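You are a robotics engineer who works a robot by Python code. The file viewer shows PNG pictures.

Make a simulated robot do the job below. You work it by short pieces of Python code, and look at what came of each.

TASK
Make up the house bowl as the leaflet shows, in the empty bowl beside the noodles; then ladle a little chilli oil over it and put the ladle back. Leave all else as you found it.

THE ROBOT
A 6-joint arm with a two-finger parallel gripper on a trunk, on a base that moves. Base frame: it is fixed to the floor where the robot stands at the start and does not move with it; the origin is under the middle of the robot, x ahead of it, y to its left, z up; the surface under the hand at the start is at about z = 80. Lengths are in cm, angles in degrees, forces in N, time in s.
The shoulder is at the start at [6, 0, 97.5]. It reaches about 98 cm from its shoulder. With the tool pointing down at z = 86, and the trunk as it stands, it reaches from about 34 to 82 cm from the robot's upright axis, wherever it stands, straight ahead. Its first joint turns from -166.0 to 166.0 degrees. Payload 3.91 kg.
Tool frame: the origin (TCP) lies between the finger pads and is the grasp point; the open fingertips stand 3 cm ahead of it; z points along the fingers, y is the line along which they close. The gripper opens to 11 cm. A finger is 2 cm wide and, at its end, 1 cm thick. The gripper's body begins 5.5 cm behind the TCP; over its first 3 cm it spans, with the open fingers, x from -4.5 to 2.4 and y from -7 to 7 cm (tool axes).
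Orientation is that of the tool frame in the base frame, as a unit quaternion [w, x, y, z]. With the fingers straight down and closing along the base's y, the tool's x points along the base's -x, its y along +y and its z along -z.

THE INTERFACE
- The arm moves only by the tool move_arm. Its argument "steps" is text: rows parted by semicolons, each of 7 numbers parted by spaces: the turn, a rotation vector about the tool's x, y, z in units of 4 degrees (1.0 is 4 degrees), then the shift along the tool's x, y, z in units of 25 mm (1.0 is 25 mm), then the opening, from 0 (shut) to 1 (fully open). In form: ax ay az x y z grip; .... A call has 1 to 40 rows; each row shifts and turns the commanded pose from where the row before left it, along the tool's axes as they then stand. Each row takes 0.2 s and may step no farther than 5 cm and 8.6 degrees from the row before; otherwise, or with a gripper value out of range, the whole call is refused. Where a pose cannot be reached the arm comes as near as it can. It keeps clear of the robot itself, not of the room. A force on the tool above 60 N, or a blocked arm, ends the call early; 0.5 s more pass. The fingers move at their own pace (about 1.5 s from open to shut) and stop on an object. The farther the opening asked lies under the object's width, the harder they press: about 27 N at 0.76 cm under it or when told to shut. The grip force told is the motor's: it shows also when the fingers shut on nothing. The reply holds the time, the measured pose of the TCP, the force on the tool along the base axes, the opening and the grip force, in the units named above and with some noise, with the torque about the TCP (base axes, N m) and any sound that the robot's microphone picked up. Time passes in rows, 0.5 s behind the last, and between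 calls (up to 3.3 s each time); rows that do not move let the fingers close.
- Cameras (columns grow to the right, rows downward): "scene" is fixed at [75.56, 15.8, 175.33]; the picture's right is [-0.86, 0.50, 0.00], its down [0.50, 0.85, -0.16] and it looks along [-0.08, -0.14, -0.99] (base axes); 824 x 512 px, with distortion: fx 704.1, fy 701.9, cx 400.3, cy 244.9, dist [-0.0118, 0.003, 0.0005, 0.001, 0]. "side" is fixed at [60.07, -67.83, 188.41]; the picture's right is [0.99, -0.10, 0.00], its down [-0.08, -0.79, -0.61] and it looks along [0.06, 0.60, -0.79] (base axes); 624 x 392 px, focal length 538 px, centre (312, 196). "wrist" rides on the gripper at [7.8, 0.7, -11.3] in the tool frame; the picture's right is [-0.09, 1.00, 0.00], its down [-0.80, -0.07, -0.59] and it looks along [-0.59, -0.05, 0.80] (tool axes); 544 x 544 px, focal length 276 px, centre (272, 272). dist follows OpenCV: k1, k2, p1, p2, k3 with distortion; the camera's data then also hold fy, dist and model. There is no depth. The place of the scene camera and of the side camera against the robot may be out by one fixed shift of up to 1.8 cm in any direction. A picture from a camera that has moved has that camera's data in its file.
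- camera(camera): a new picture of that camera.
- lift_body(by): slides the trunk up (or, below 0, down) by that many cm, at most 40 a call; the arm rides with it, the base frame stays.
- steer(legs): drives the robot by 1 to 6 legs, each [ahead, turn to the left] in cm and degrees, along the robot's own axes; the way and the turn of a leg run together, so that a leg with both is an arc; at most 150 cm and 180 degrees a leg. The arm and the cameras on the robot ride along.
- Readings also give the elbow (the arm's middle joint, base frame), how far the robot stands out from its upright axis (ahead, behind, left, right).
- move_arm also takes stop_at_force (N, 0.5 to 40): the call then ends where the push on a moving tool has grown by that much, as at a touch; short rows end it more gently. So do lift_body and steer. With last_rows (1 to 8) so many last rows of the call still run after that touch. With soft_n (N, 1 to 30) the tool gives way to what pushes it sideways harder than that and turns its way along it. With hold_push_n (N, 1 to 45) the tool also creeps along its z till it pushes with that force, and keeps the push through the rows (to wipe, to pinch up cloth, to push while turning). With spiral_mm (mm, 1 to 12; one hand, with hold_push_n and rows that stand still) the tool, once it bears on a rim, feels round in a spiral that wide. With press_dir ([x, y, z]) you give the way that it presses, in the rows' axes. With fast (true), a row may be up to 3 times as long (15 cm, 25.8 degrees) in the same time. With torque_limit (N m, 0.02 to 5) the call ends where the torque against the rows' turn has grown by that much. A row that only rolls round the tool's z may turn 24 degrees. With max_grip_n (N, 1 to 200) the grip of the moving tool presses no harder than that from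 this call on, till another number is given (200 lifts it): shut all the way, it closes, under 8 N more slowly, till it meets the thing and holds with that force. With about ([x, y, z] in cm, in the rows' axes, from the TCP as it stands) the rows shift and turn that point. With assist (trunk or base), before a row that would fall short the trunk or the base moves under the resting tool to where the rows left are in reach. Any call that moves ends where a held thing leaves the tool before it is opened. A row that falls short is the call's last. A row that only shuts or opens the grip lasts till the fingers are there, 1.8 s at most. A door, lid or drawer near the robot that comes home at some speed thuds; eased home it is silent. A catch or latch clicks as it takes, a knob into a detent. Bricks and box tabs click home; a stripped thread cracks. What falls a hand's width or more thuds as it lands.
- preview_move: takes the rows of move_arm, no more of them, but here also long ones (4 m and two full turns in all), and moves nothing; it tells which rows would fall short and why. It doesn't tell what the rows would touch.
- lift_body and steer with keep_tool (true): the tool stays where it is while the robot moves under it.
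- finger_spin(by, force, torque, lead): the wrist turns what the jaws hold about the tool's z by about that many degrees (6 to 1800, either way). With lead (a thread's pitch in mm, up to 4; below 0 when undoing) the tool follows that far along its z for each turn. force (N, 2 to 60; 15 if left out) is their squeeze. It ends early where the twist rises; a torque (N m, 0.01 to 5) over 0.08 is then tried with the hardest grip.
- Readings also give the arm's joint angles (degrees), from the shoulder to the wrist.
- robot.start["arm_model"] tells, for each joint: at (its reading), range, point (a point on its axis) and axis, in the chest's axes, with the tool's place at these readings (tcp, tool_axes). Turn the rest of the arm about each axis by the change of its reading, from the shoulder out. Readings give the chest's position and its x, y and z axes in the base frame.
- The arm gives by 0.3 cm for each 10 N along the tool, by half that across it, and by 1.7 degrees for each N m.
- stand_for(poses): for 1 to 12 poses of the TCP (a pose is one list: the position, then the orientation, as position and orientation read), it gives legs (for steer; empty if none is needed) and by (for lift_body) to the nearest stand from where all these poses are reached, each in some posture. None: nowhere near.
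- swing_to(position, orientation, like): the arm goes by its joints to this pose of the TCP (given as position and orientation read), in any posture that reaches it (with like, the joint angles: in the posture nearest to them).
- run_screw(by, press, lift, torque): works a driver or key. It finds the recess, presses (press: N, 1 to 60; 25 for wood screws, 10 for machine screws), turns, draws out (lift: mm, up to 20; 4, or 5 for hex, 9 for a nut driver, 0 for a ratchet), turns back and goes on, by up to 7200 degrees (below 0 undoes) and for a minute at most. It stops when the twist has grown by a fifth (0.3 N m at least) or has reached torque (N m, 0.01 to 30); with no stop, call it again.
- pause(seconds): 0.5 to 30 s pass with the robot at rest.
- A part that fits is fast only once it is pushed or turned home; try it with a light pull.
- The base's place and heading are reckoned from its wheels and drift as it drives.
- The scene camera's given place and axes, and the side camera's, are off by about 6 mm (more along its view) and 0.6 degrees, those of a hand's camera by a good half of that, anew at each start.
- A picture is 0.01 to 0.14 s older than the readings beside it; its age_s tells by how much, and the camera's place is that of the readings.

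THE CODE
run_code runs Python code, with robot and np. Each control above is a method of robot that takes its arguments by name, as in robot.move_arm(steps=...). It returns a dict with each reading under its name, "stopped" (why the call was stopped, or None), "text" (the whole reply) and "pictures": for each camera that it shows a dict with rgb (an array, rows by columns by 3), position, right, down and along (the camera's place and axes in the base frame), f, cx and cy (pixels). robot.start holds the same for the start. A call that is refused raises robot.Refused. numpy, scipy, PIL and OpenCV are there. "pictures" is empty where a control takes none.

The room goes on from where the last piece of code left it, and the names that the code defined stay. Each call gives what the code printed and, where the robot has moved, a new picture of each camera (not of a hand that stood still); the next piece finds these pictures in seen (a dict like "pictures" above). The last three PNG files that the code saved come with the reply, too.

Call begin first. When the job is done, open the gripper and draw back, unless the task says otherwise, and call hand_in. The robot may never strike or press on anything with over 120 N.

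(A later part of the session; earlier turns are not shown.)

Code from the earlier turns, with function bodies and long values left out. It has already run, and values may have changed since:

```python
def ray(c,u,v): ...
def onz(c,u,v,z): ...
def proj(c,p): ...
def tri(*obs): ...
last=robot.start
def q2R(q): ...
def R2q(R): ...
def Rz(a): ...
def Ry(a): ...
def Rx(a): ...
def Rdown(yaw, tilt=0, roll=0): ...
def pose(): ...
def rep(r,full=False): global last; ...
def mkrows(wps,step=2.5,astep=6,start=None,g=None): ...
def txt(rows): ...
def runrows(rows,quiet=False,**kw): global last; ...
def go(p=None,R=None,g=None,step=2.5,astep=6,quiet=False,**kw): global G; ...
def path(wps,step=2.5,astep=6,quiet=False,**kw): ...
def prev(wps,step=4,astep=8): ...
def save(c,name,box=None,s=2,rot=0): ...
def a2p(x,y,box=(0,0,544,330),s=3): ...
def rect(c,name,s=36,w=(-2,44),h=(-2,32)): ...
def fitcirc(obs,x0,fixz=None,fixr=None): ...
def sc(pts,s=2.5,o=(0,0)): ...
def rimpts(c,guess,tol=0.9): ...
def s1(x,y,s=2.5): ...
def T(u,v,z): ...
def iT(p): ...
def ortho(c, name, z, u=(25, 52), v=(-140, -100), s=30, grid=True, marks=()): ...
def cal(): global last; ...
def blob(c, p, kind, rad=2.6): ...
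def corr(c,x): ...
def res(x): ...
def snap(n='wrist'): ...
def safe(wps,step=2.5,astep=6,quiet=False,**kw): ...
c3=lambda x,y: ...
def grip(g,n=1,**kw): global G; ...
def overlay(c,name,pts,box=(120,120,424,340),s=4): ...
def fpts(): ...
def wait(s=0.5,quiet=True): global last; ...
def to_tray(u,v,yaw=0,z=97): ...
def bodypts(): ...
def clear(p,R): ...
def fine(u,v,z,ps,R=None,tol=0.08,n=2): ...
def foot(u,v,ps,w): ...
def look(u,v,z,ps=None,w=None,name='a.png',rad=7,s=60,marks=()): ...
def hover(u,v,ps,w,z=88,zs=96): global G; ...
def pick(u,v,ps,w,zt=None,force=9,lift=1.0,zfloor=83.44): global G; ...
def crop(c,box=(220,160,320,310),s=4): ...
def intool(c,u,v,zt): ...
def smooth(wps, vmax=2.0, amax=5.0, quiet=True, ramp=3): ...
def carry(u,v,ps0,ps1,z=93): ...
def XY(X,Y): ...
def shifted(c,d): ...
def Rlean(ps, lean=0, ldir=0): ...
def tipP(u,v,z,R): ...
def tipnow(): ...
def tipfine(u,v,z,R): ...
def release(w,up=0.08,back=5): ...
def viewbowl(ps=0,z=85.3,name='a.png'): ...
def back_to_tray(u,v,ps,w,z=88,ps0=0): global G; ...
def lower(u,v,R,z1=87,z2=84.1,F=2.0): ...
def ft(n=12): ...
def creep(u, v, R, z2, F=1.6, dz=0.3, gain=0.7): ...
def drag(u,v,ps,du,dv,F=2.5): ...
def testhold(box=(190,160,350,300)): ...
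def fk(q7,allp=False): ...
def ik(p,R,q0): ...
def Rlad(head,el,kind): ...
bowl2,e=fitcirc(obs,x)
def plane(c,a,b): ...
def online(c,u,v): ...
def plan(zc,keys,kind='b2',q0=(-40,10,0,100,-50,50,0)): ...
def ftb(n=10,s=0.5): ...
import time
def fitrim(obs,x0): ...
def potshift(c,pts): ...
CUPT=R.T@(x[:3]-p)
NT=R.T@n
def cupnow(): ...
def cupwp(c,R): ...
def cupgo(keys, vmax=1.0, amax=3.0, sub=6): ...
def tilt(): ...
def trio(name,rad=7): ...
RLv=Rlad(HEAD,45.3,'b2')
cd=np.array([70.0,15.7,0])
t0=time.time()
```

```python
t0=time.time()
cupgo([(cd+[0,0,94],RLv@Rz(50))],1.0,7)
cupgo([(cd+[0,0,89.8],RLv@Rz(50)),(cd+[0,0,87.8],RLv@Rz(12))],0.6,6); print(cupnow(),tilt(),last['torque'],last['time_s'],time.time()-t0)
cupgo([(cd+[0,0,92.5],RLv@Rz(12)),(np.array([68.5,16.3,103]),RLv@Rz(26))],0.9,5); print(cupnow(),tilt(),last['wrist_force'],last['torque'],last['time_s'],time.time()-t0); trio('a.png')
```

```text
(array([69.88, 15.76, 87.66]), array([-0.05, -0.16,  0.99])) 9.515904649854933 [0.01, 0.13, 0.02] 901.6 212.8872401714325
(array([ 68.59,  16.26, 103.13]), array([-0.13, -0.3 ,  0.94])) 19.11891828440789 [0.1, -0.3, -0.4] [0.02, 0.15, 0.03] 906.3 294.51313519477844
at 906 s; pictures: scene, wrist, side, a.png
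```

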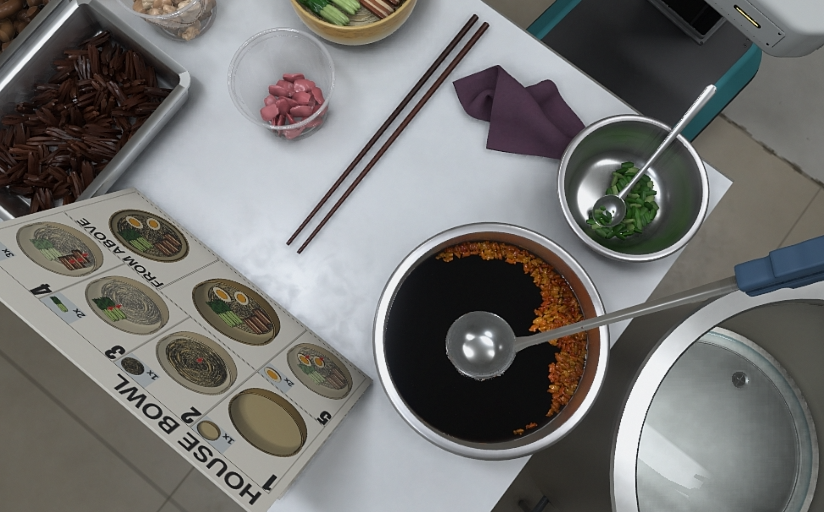

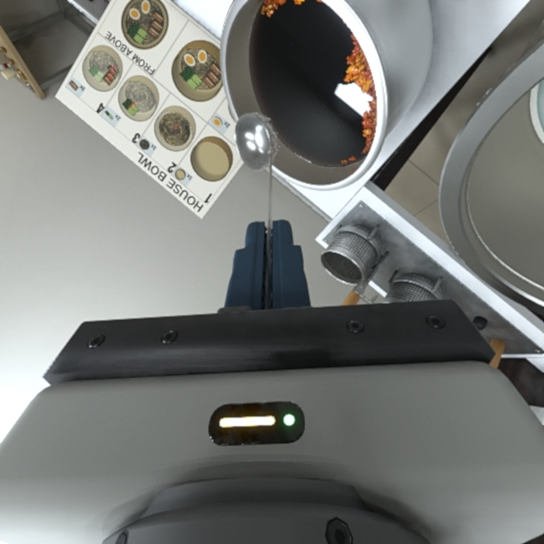

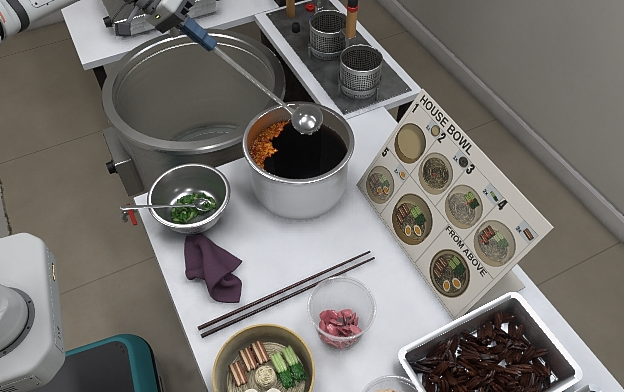

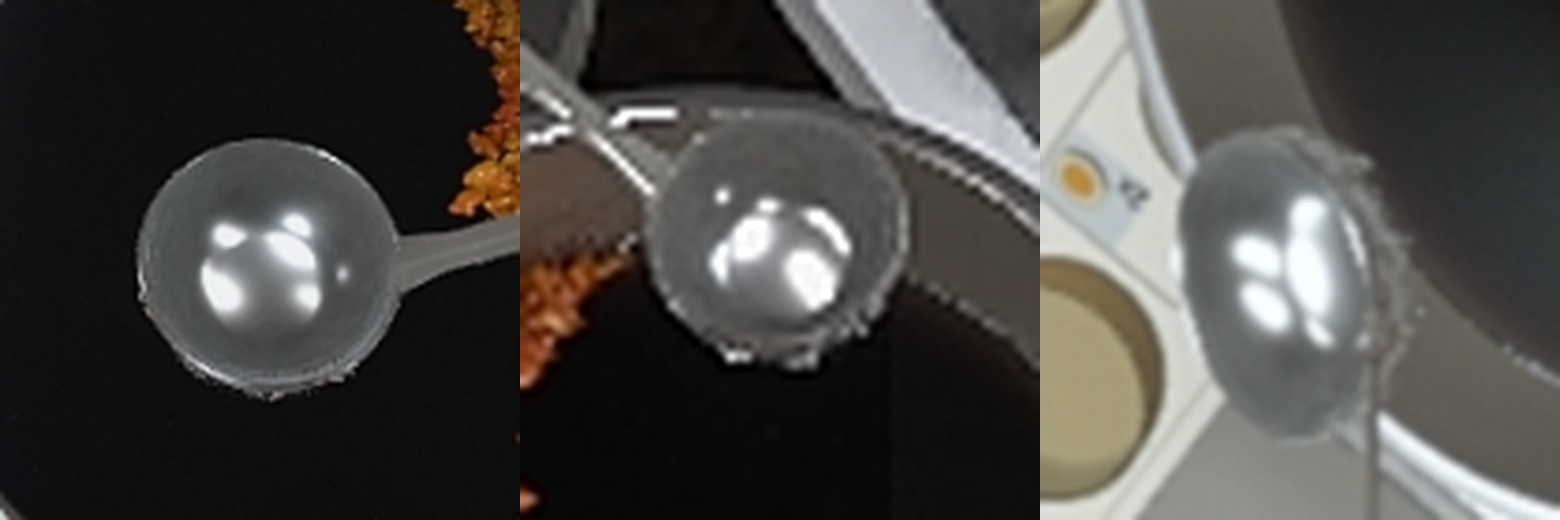

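```python
t0=time.time()
cupgo([(cd+[0,0,94],RLv@Rz(50))],1.8,7)
cupgo([(cd+[0,0,89.8],RLv@Rz(50)),(cd+[0,0,87.8],RLv@Rz(18))],0.7,7); print(cupnow(),tilt(),last['torque'],last['time_s'],time.time()-t0)
c0,_=cupnow(); Rr=RLv@Rz(18)
zs=np.cumsum([0.8,1.6,2.8,4.0,4.0,2.8,1.4,0.5])
wp=[cupwp(c0+np.array([-1.2,0.5,0])*z/zs[-1]+[0,0,z],Rr) for z in zs]
rows=mkrows(wp,4.9,8.5); print(len(rows),robot.preview_move(steps=txt(rows))['text'])
runrows(rows); print(cupnow(),tilt(),time.time()-t0); trio('a.png')
```

```text
(array([69.88, 15.79, 87.65]), array([-0.08, -0.23,  0.97])) 13.888816198481669 [0.02, 0.1, -0.01] 911.9 212.20427584648132
8 every row is in reach
t 914.0 p [48.28, 22.22, 123.69] z [ 0.68 -0.17 -0.71] y [-0.58  0.46 -0.67] F [0.5, 0.0, -1.7] T [0.06, 0.22, 0.02] op 0.3 ff 27.5 J [-37.3, 19.6, 0.0, 73.1, -42.4, 70.8, 1.8] stop None
   | joints allow a turn about the tool's z of: [170.0, -170.0]
(array([ 68.67,  16.33, 105.52]), array([-0.08, -0.22,  0.97])) 13.599173657987327 291.7506408691406
at 914 s; pictures: scene, wrist, side, a.png
```

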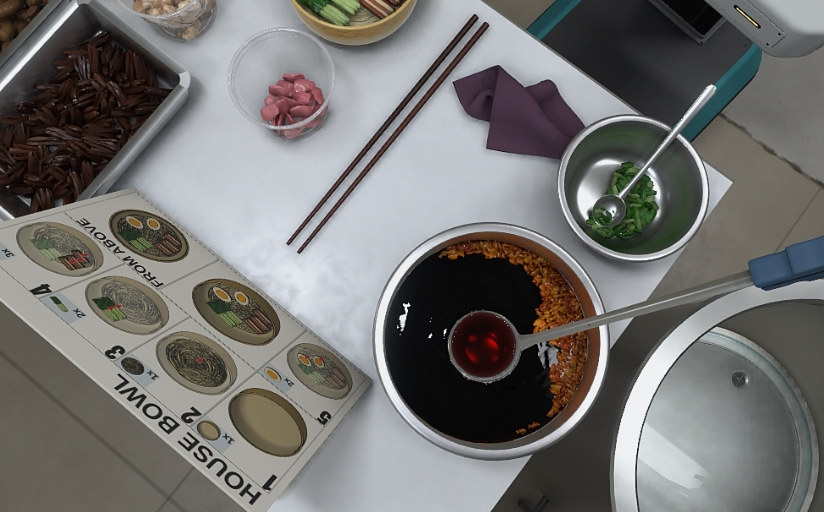

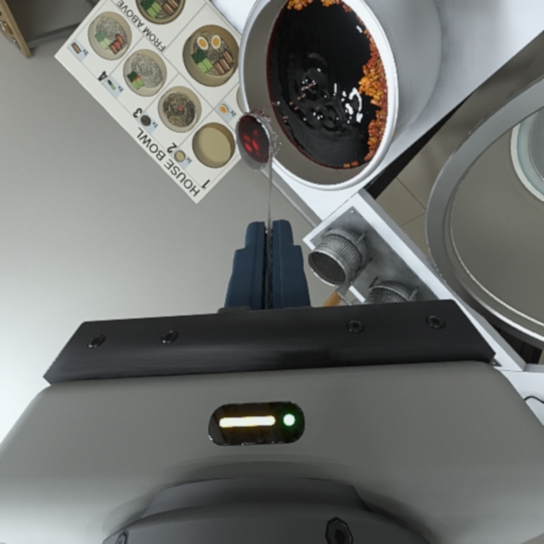

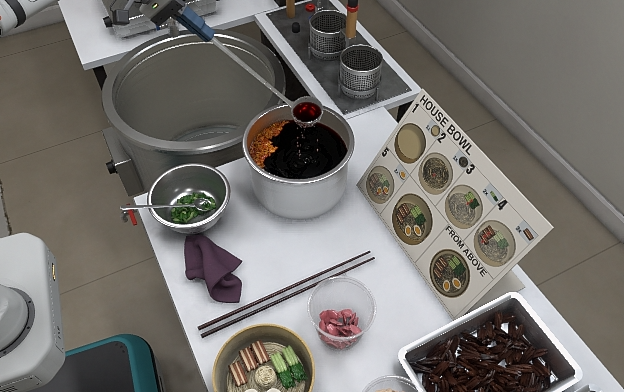

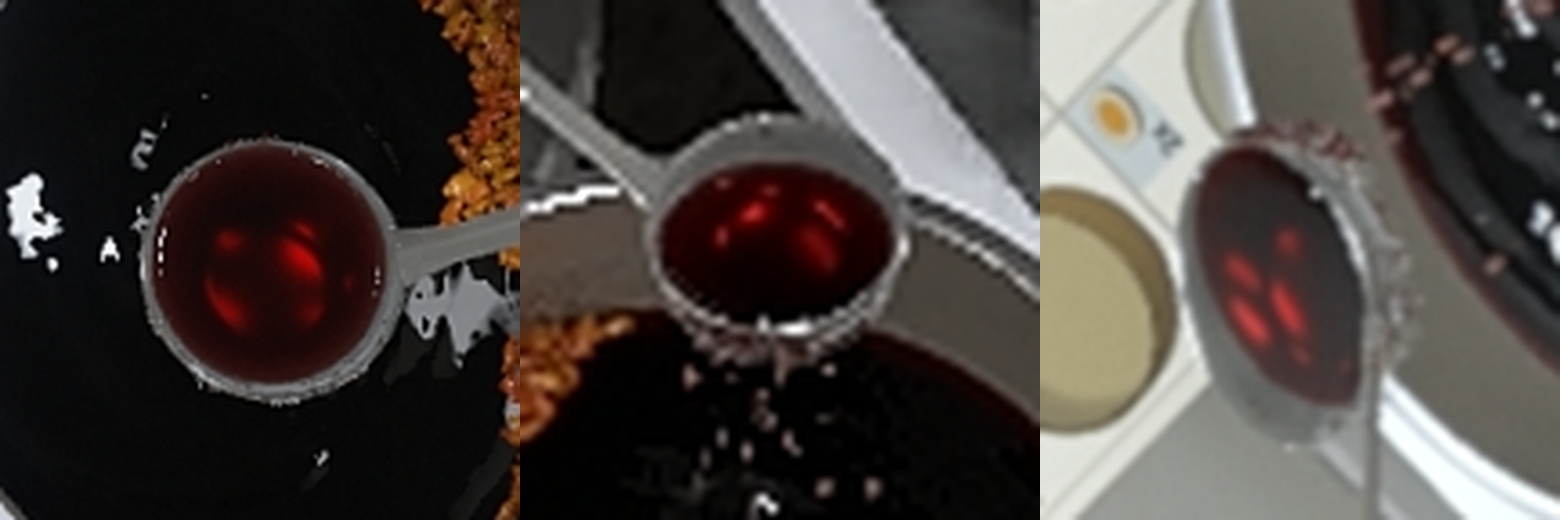

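```python
t0=time.time()
cupgo([(np.array([68.3,16.3,105.3]),RLv)],0.5,3); print(cupnow(),tilt(),time.time()-t0); trio('a.png')
F,M=ftb(8,0.8); print(F,M,np.hypot(M[0],M[1]),time.time()-t0); trio('b.png')
```

```text
(array([ 68.41,  16.4 , 105.49]), array([-0.01, -0.01,  1.  ])) 0.8326810585745967 198.41322541236877
[ 0.08  0.04 -1.46] [ 6.12 25.62 -0.38] 26.346845162182127 224.4487271308899
at 927 s; pictures: scene, wrist, side, a.png, b.png
```

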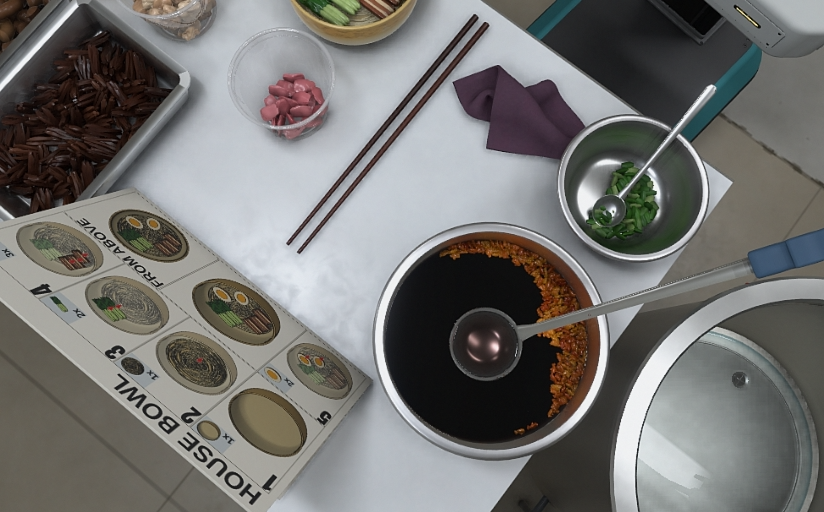

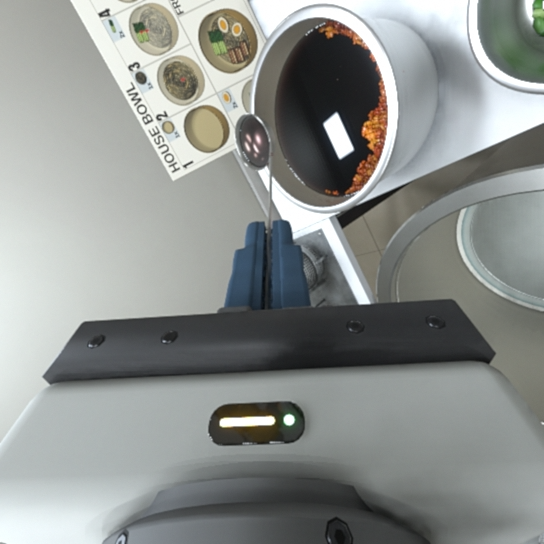

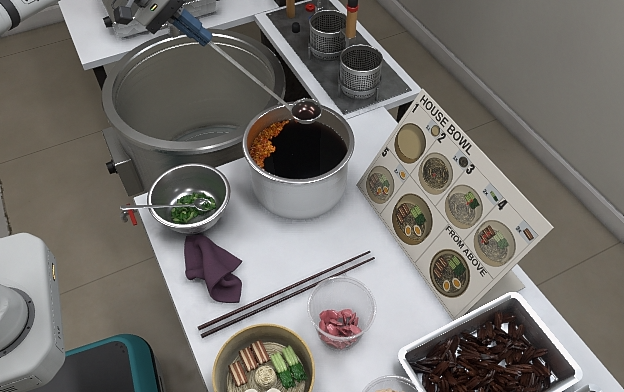

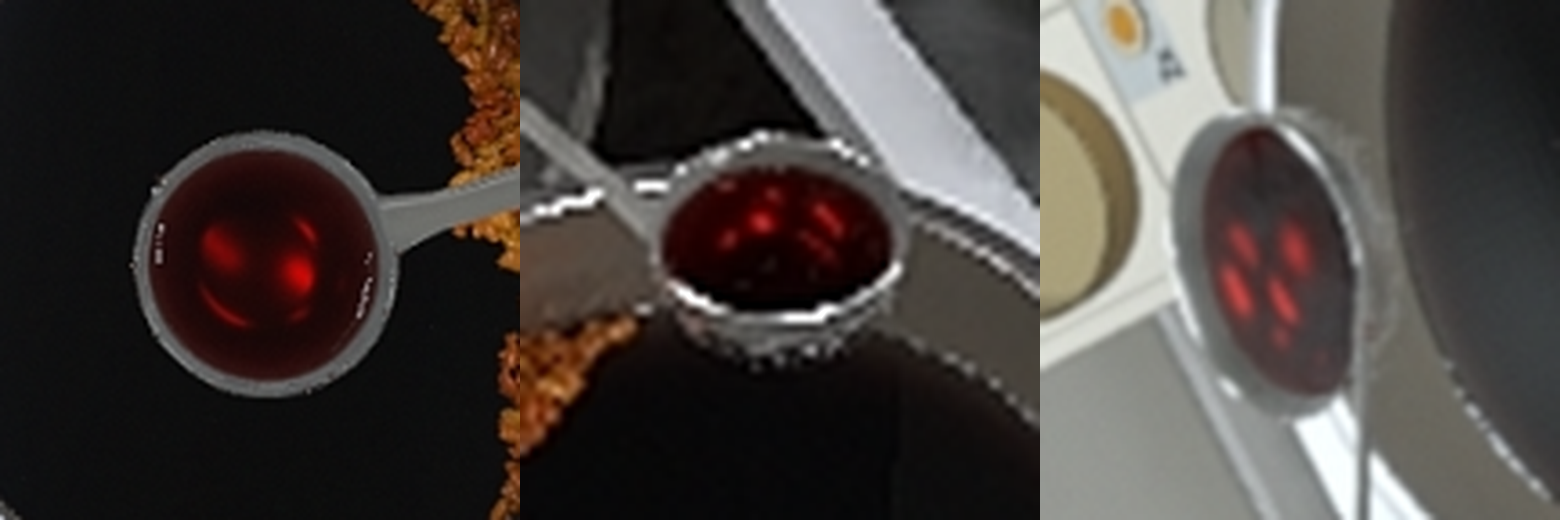

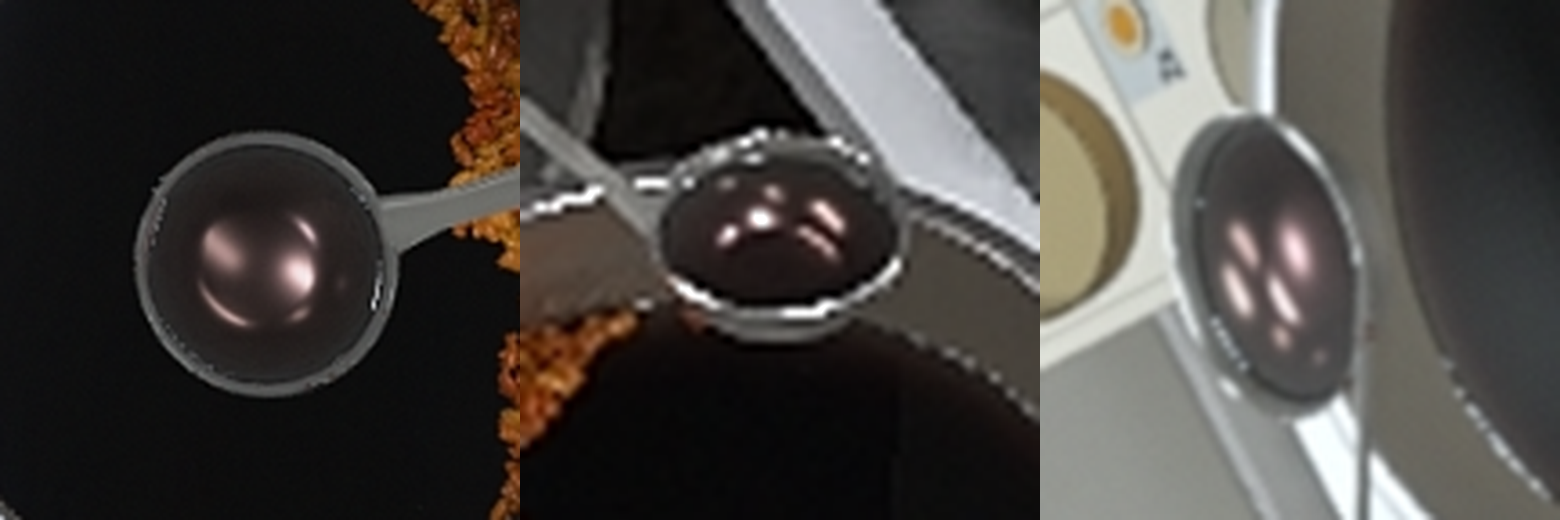

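```python
t0=time.time()
ch=np.array([67.8,17.3,104.5])
cupgo([(ch,RLv@Rz(33))],0.6,3); print(tilt(),time.time()-t0); trio('a.png',9)
wait(1.5)
cupgo([(ch,RLv)],0.6,4); print(cupnow(),tilt(),time.time()-t0)
wait(4)
F,M=ftb(14,1.0); print(F,M,np.hypot(M[0],M[1]),time.time()-t0); trio('b.png')
```

```text
23.99023530209566 69.39206743240356
(array([ 67.78,  17.21, 104.58]), array([-0.  , -0.02,  1.  ])) 0.956744878121502 203.2768838405609
[ 0.02 -0.06 -1.28] [ 5.71 21.21 -1.  ] 21.97041145704461 244.08055806159973
at 954 s; pictures: scene, wrist, side, a.png, b.png
```

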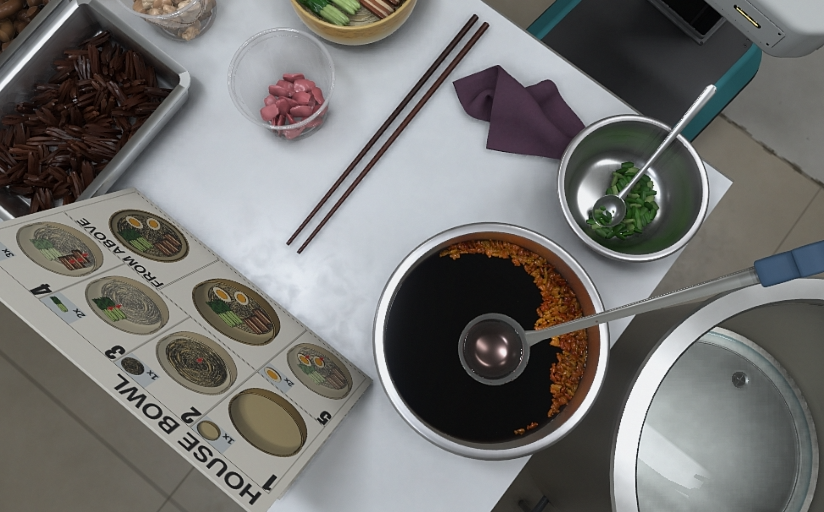

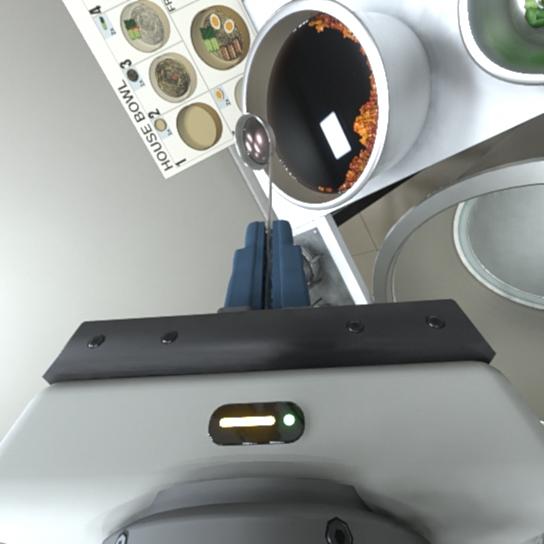

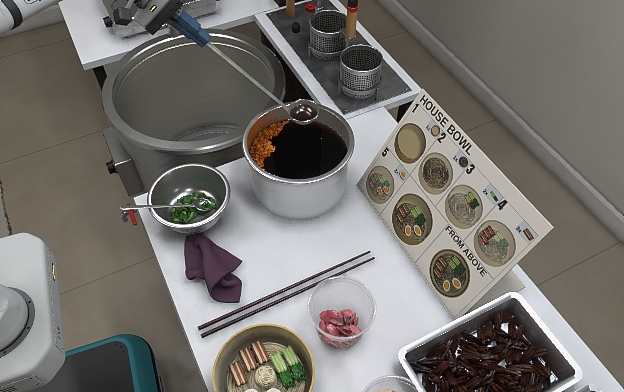

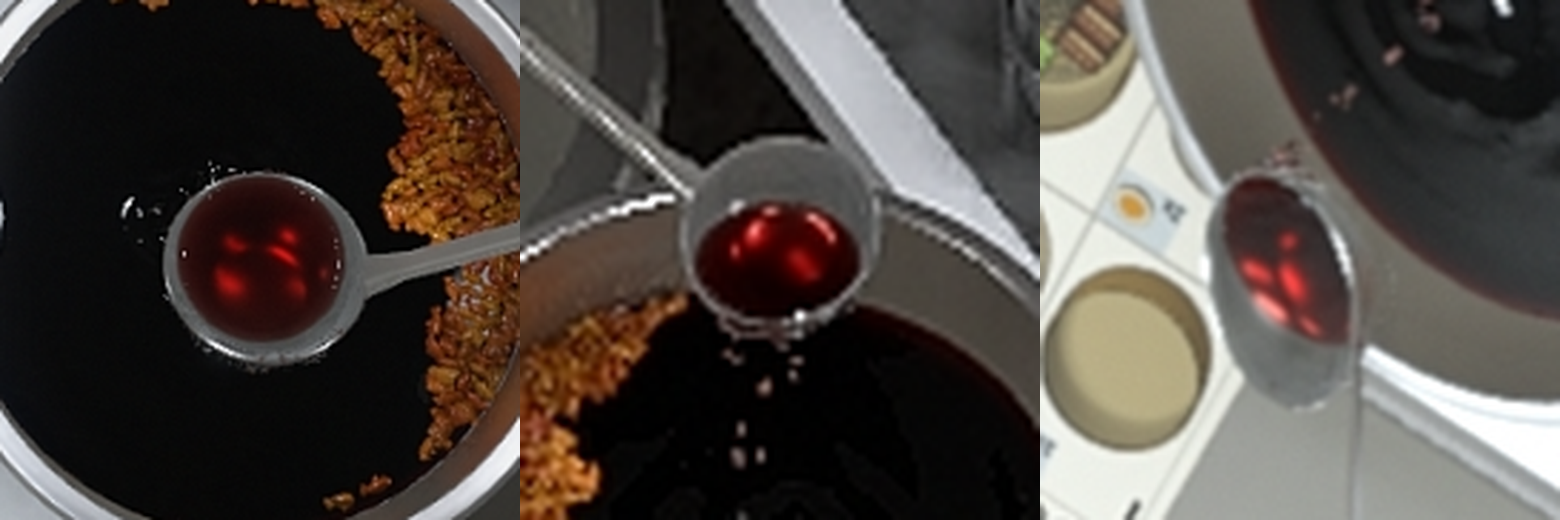

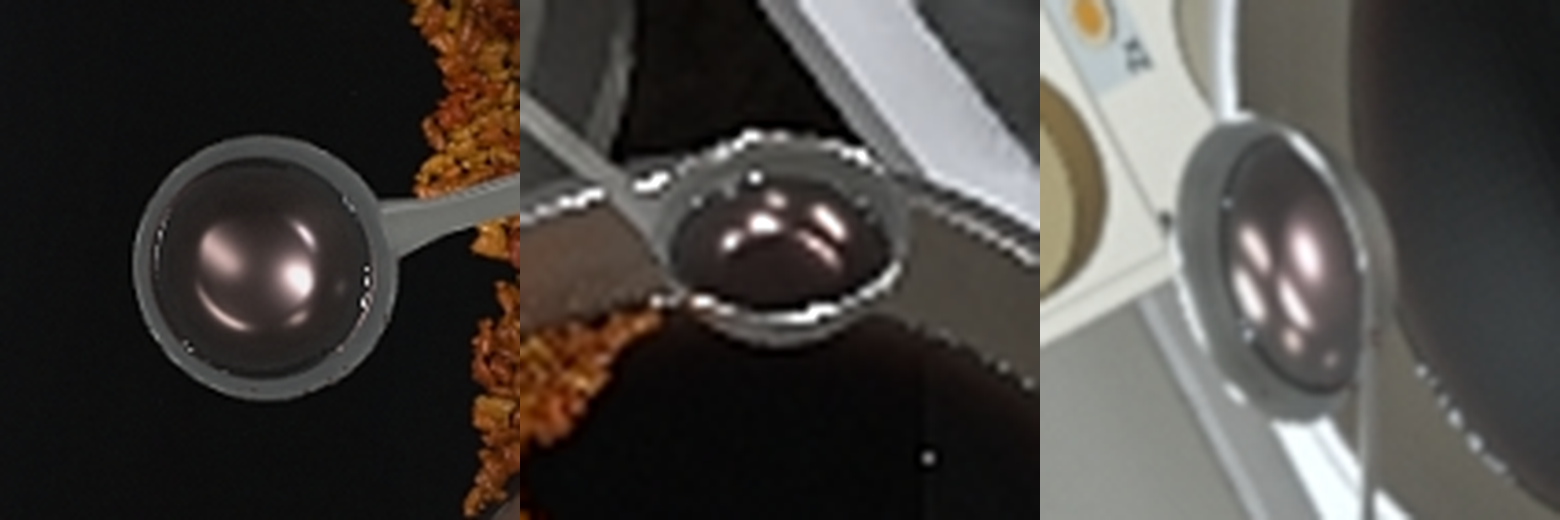

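```python
HB=-45; RB=Rlad(HB,45.3,'b2')
dlip=Rz(HB-110)@np.array([1.,0,0]); cb=np.r_[bowl2[:2],0]-2.4*dlip
keys=[(np.array([64,5,104.]),Rlad(-19,45.3,'b2')),(np.array([57,-18,101.]),Rlad(-35,45.3,'b2')),(cb+[0,0,97],RB),(cb+[0,0,93.4],RB),(cb+[0,0,93.4],RB@Rz(50)),(cb+[0,0,93.4],RB@Rz(105))]
cp=np.array(last['chest position']); cR=np.array(last['chest axes']).T; q=np.array(last['joint angles'],float)
for c_,R_ in keys:
    q,e=ik(cR.T@(c_-R_@CUPT-cp),cR.T@R_,q); print(q.round(0),round(e,2),c_-R_@CUPT)
t0=time.time()
cupgo(keys[:3],1.5,3,sub=4); print(cupnow(),tilt(),last['joint angles'],time.time()-t0)
F,M=ftb(3,0.8); print(F,np.hypot(M[0],M[1]))
c=snap(); x,e=fitcirc([(c,rimpts(c,np.r_[bowl2[:2],88.4,9.3],1.2))],bowl2,fixz=88.4); print('bowl',x,e)
trio('a.png',13)
```

```text
[-34.   5.   0.  94. -45.  67.  -9.] 0.0 [ 43.86  11.99 122.06]
[-21. -10.   0. 116. -47.  65.  -3.] 0.0 [ 39.56  -5.73 119.06]
[ -1.  -9.   0. 121. -49.  54.  -5.] 0.0 [ 42.5  -18.06 115.06]
[ -1.  -7.   0. 125. -53.  50.   1.] 0.0 [ 42.5  -18.06 111.46]
[ -2.  -5.   0. 122. -52.  51.  51.] 0.0 [ 44.28 -17.2  112.1 ]
[ -0.  -4.   0. 118. -50.  52. 102.] 0.0 [ 45.71 -18.   113.66]
(array([ 57.84, -32.99,  96.76]), array([-0.01, -0.02,  1.  ])) 1.219822304458822 [-1.1, -9.0, 0.0, 121.2, -49.1, 53.3, -4.4] 28.787038803100586
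[-0.01 -0.08 -1.3 ] 23.83508152096634
bowl [ 55.27 -34.31  88.69   9.19] 0.13045456445058387
at 963 s; pictures: scene, wrist, side, a.png
```

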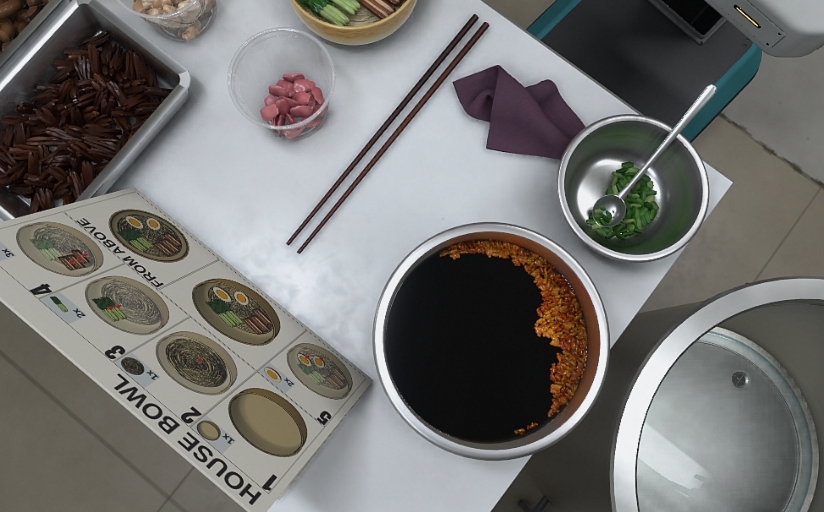

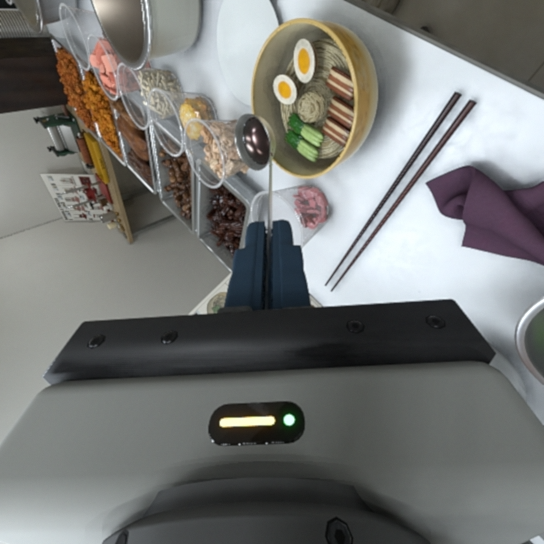

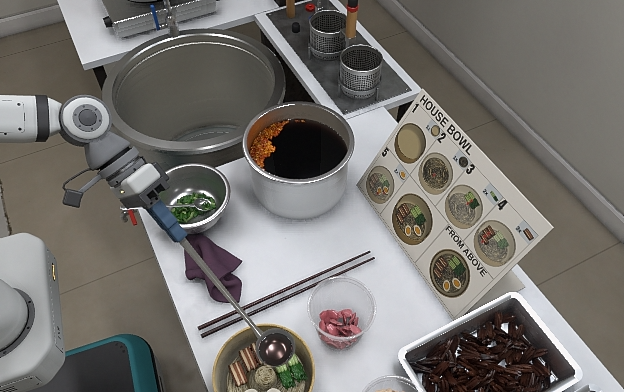

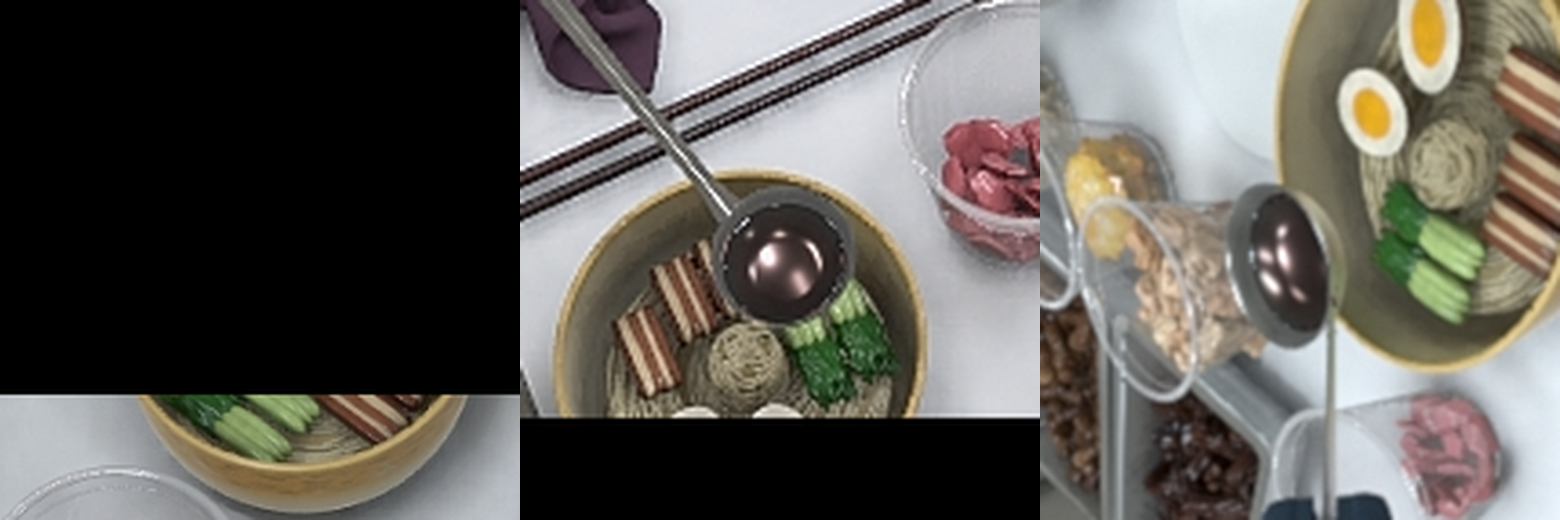

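```python
import inspect
print(pose(), cupnow(), tilt(), cb, keys)
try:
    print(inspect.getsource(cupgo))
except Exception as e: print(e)
trio('pre',14)
```

```text
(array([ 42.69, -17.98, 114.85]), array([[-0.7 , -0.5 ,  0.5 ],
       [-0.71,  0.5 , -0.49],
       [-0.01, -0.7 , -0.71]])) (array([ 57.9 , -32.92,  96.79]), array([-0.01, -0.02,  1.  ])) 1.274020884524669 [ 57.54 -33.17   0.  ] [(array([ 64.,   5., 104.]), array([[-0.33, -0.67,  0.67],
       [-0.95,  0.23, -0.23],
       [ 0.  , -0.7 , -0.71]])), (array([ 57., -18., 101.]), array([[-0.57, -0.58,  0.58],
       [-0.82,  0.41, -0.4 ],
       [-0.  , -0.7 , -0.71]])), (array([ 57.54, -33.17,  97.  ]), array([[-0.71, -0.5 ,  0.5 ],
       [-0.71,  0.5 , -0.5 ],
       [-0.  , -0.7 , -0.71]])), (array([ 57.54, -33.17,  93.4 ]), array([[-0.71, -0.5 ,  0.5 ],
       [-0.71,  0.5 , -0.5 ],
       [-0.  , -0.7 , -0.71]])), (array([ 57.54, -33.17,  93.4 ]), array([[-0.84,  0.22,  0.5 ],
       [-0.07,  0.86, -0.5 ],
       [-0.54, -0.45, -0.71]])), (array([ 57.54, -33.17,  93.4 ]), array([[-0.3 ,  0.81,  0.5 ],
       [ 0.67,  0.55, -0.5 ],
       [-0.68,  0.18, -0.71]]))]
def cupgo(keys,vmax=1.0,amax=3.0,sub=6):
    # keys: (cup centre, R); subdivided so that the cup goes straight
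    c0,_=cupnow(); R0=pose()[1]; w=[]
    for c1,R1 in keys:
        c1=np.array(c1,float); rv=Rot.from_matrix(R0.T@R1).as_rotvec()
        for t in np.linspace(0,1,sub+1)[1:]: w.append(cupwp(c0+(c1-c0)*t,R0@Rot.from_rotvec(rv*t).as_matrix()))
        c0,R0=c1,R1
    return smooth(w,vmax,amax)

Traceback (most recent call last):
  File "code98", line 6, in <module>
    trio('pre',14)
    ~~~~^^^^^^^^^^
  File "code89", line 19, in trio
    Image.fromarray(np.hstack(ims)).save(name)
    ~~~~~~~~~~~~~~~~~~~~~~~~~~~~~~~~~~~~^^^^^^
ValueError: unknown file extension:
at 963 s; pictures: none, as the robot has not moved
```

```python
trio('pre.png',14)
print(CUPT,NT)
```

```text
[ 0.05 -2.45 27.83] [ 0.02 -0.7  -0.71]
at 963 s; pictures: pre.png
```

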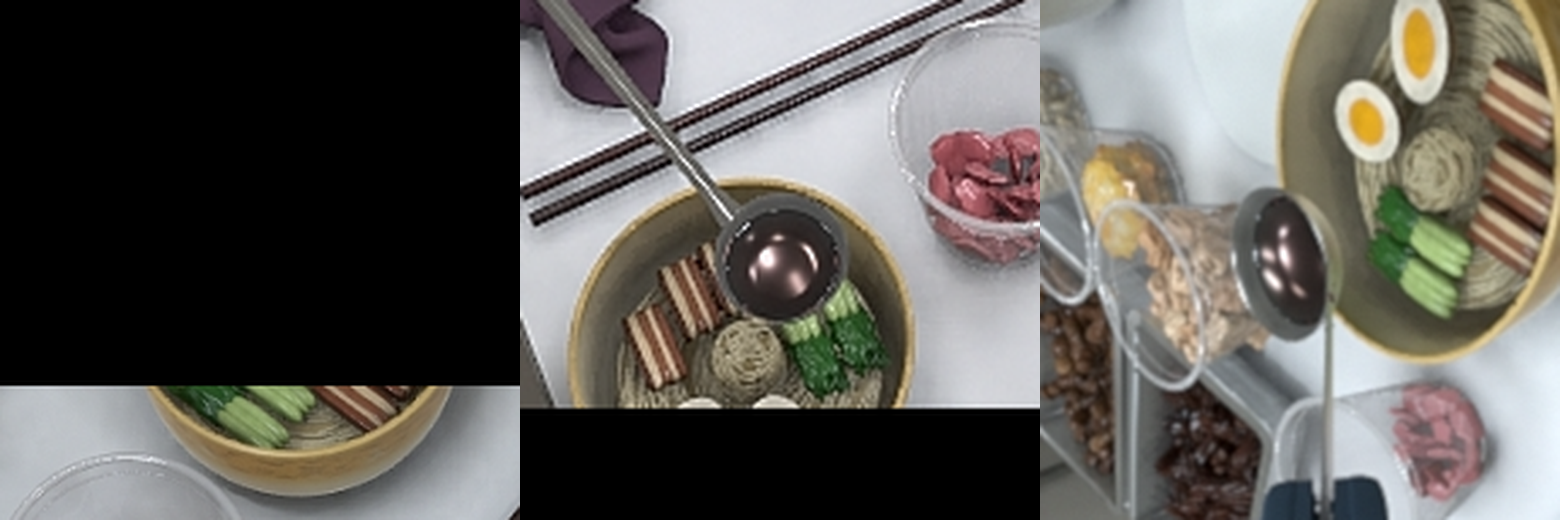

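```python
r=cupgo([(cb+[0,0,93.4],RB)],vmax=0.8,amax=3)
r=cupgo([(cb+[0,0,93.4],RB@Rz(28))],vmax=0.8,amax=4)
rep(r); print(cupnow(),tilt())
trio('pre.png',12)
```

```text
t 967.2 p [43.39, -17.42, 111.6] z [ 0.5  -0.5  -0.71] y [-0.11  0.77 -0.63] F [0.3, 0.9, -2.3] T [0.17, 0.13, -0.02] op 0.3 ff 27.0 J [-2.1, -5.9, 0.0, 123.8, -53.2, 51.1, 30.0] stop None
   | joints allow a turn about the tool's z of: [140.0, -200.0]
(array([ 57.45, -33.36,  93.46]), array([-0.29, -0.19,  0.94])) 20.20104893860141
at 968 s; pictures: scene, wrist, side, pre.png
```

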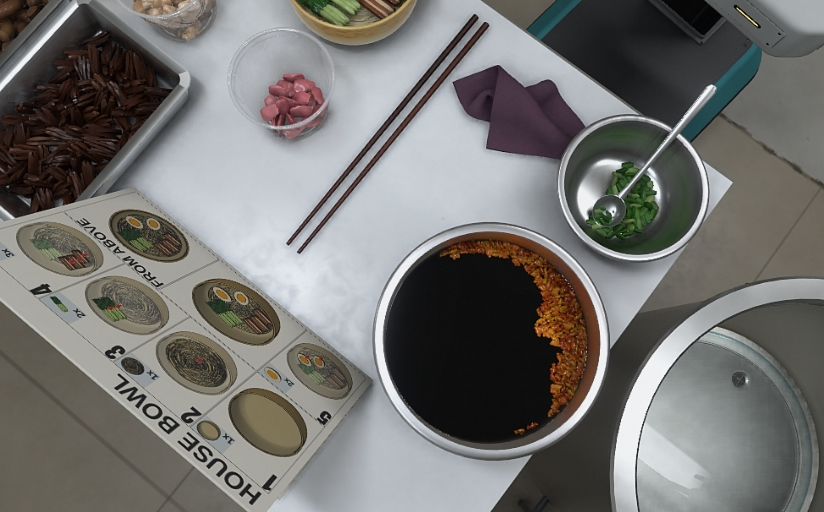

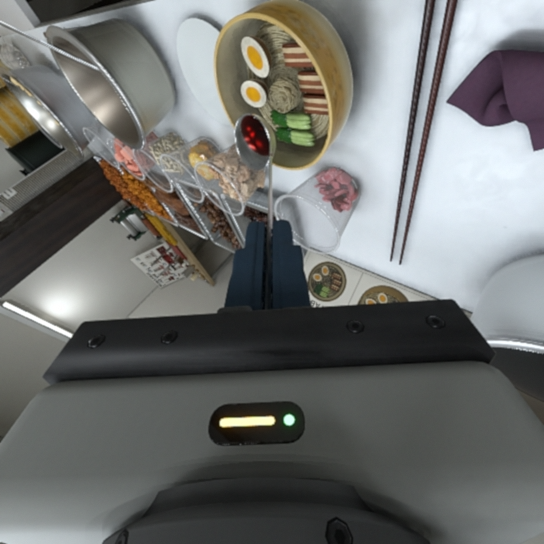

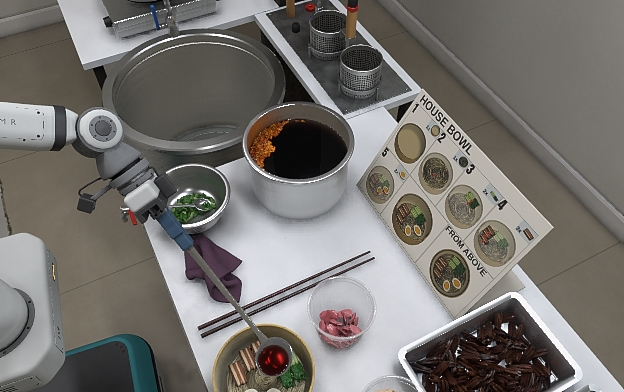

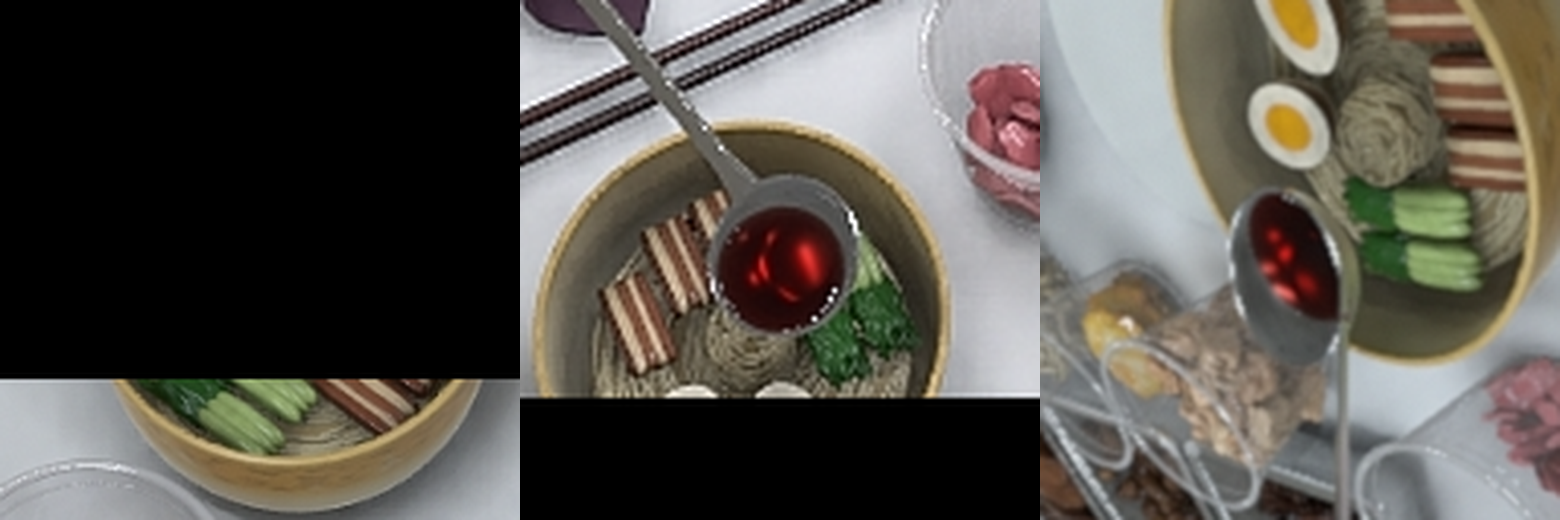

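```python
r=cupgo([(cb+[0,0,93.2],RB@Rz(55))],vmax=0.8,amax=3)
rep(r); print(cupnow(),tilt())
trio('pre.png',12)
```

```text
t 970.8 p [44.36, -17.32, 112.03] z [ 0.5  -0.49 -0.71] y [ 0.29  0.87 -0.4 ] F [0.5, 1.2, -0.4] T [0.17, 0.16, 0.03] op 0.29 ff 26.8 J [-1.4, -5.0, 0.0, 121.9, -52.0, 50.5, 55.5] stop None
   | joints allow a turn about the tool's z of: [110.0, -220.0]
(array([ 57.59, -33.11,  93.15]), array([-0.57, -0.27,  0.78])) 39.117458859142396
at 971 s; pictures: scene, wrist, side, pre.png
```

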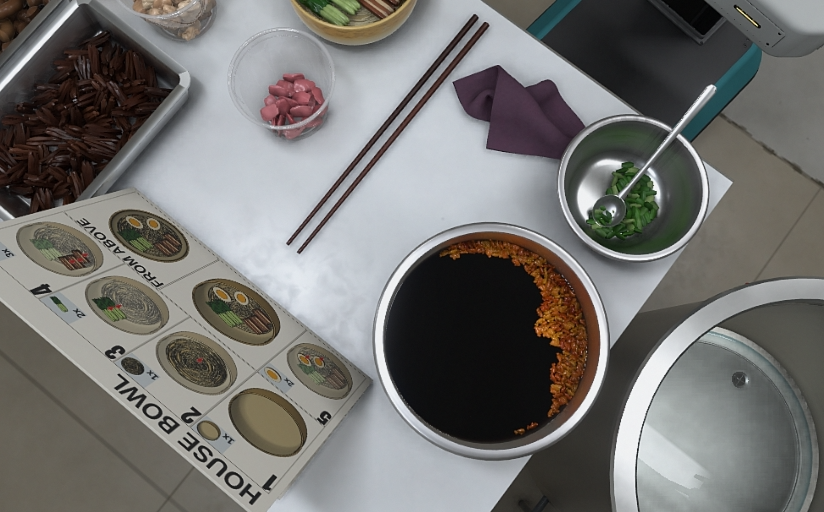

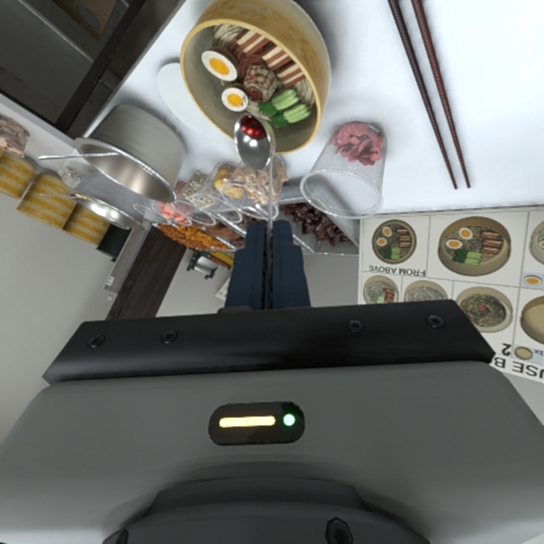

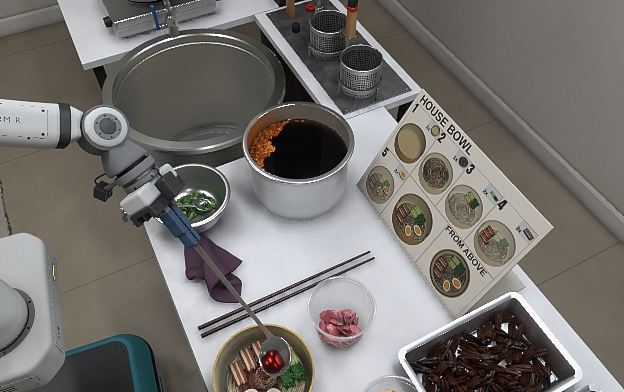

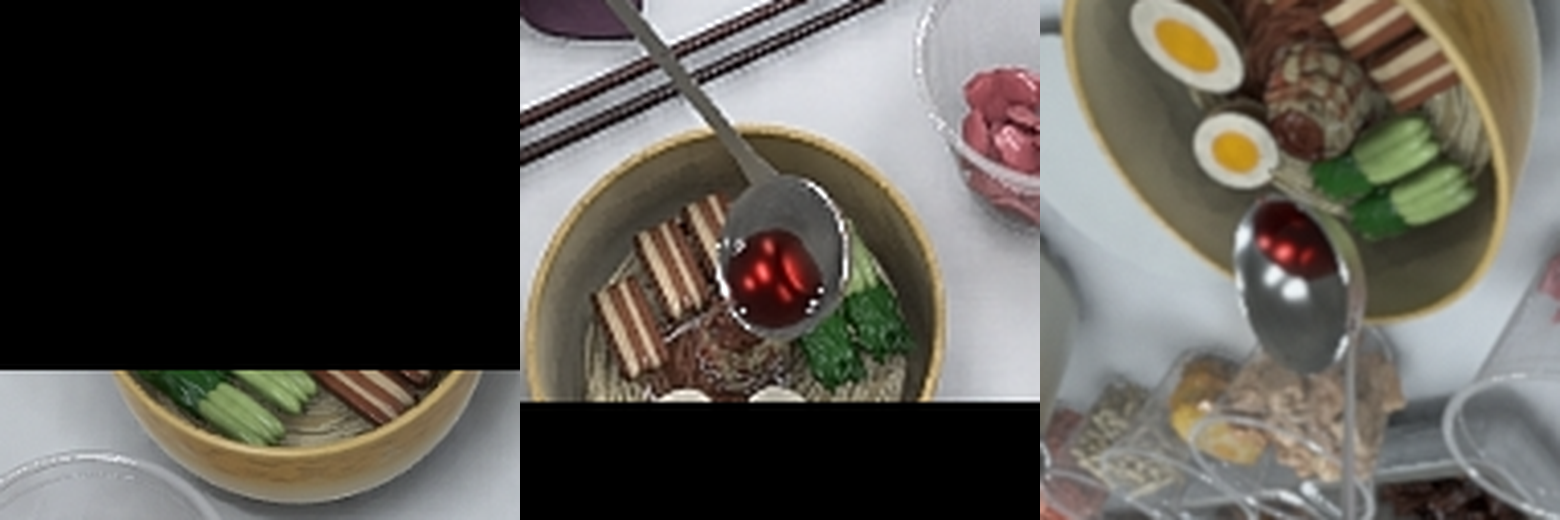

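```python
r=cupgo([(cb+[0,0,93.2],RB@Rz(105))],vmax=0.8,amax=4)
r=wait(2)
rep(r); print(cupnow(),tilt())
trio('pre.png',12)
```

```text
t 980.2 p [45.71, -18.0, 113.51] z [ 0.5  -0.5  -0.71] y [0.81 0.55 0.18] F [0.6, -0.3, -0.4] T [0.14, 0.1, 0.02] op 0.29 ff 26.8 J [-0.1, -3.8, 0.0, 118.4, -50.7, 51.7, 102.2] stop None
   | mean force: [-0.13, 0.08, -1.06]
(array([ 57.48, -33.23,  93.25]), array([-0.93, -0.02,  0.37])) 68.52926098015682
at 981 s; pictures: scene, wrist, side, pre.png
```

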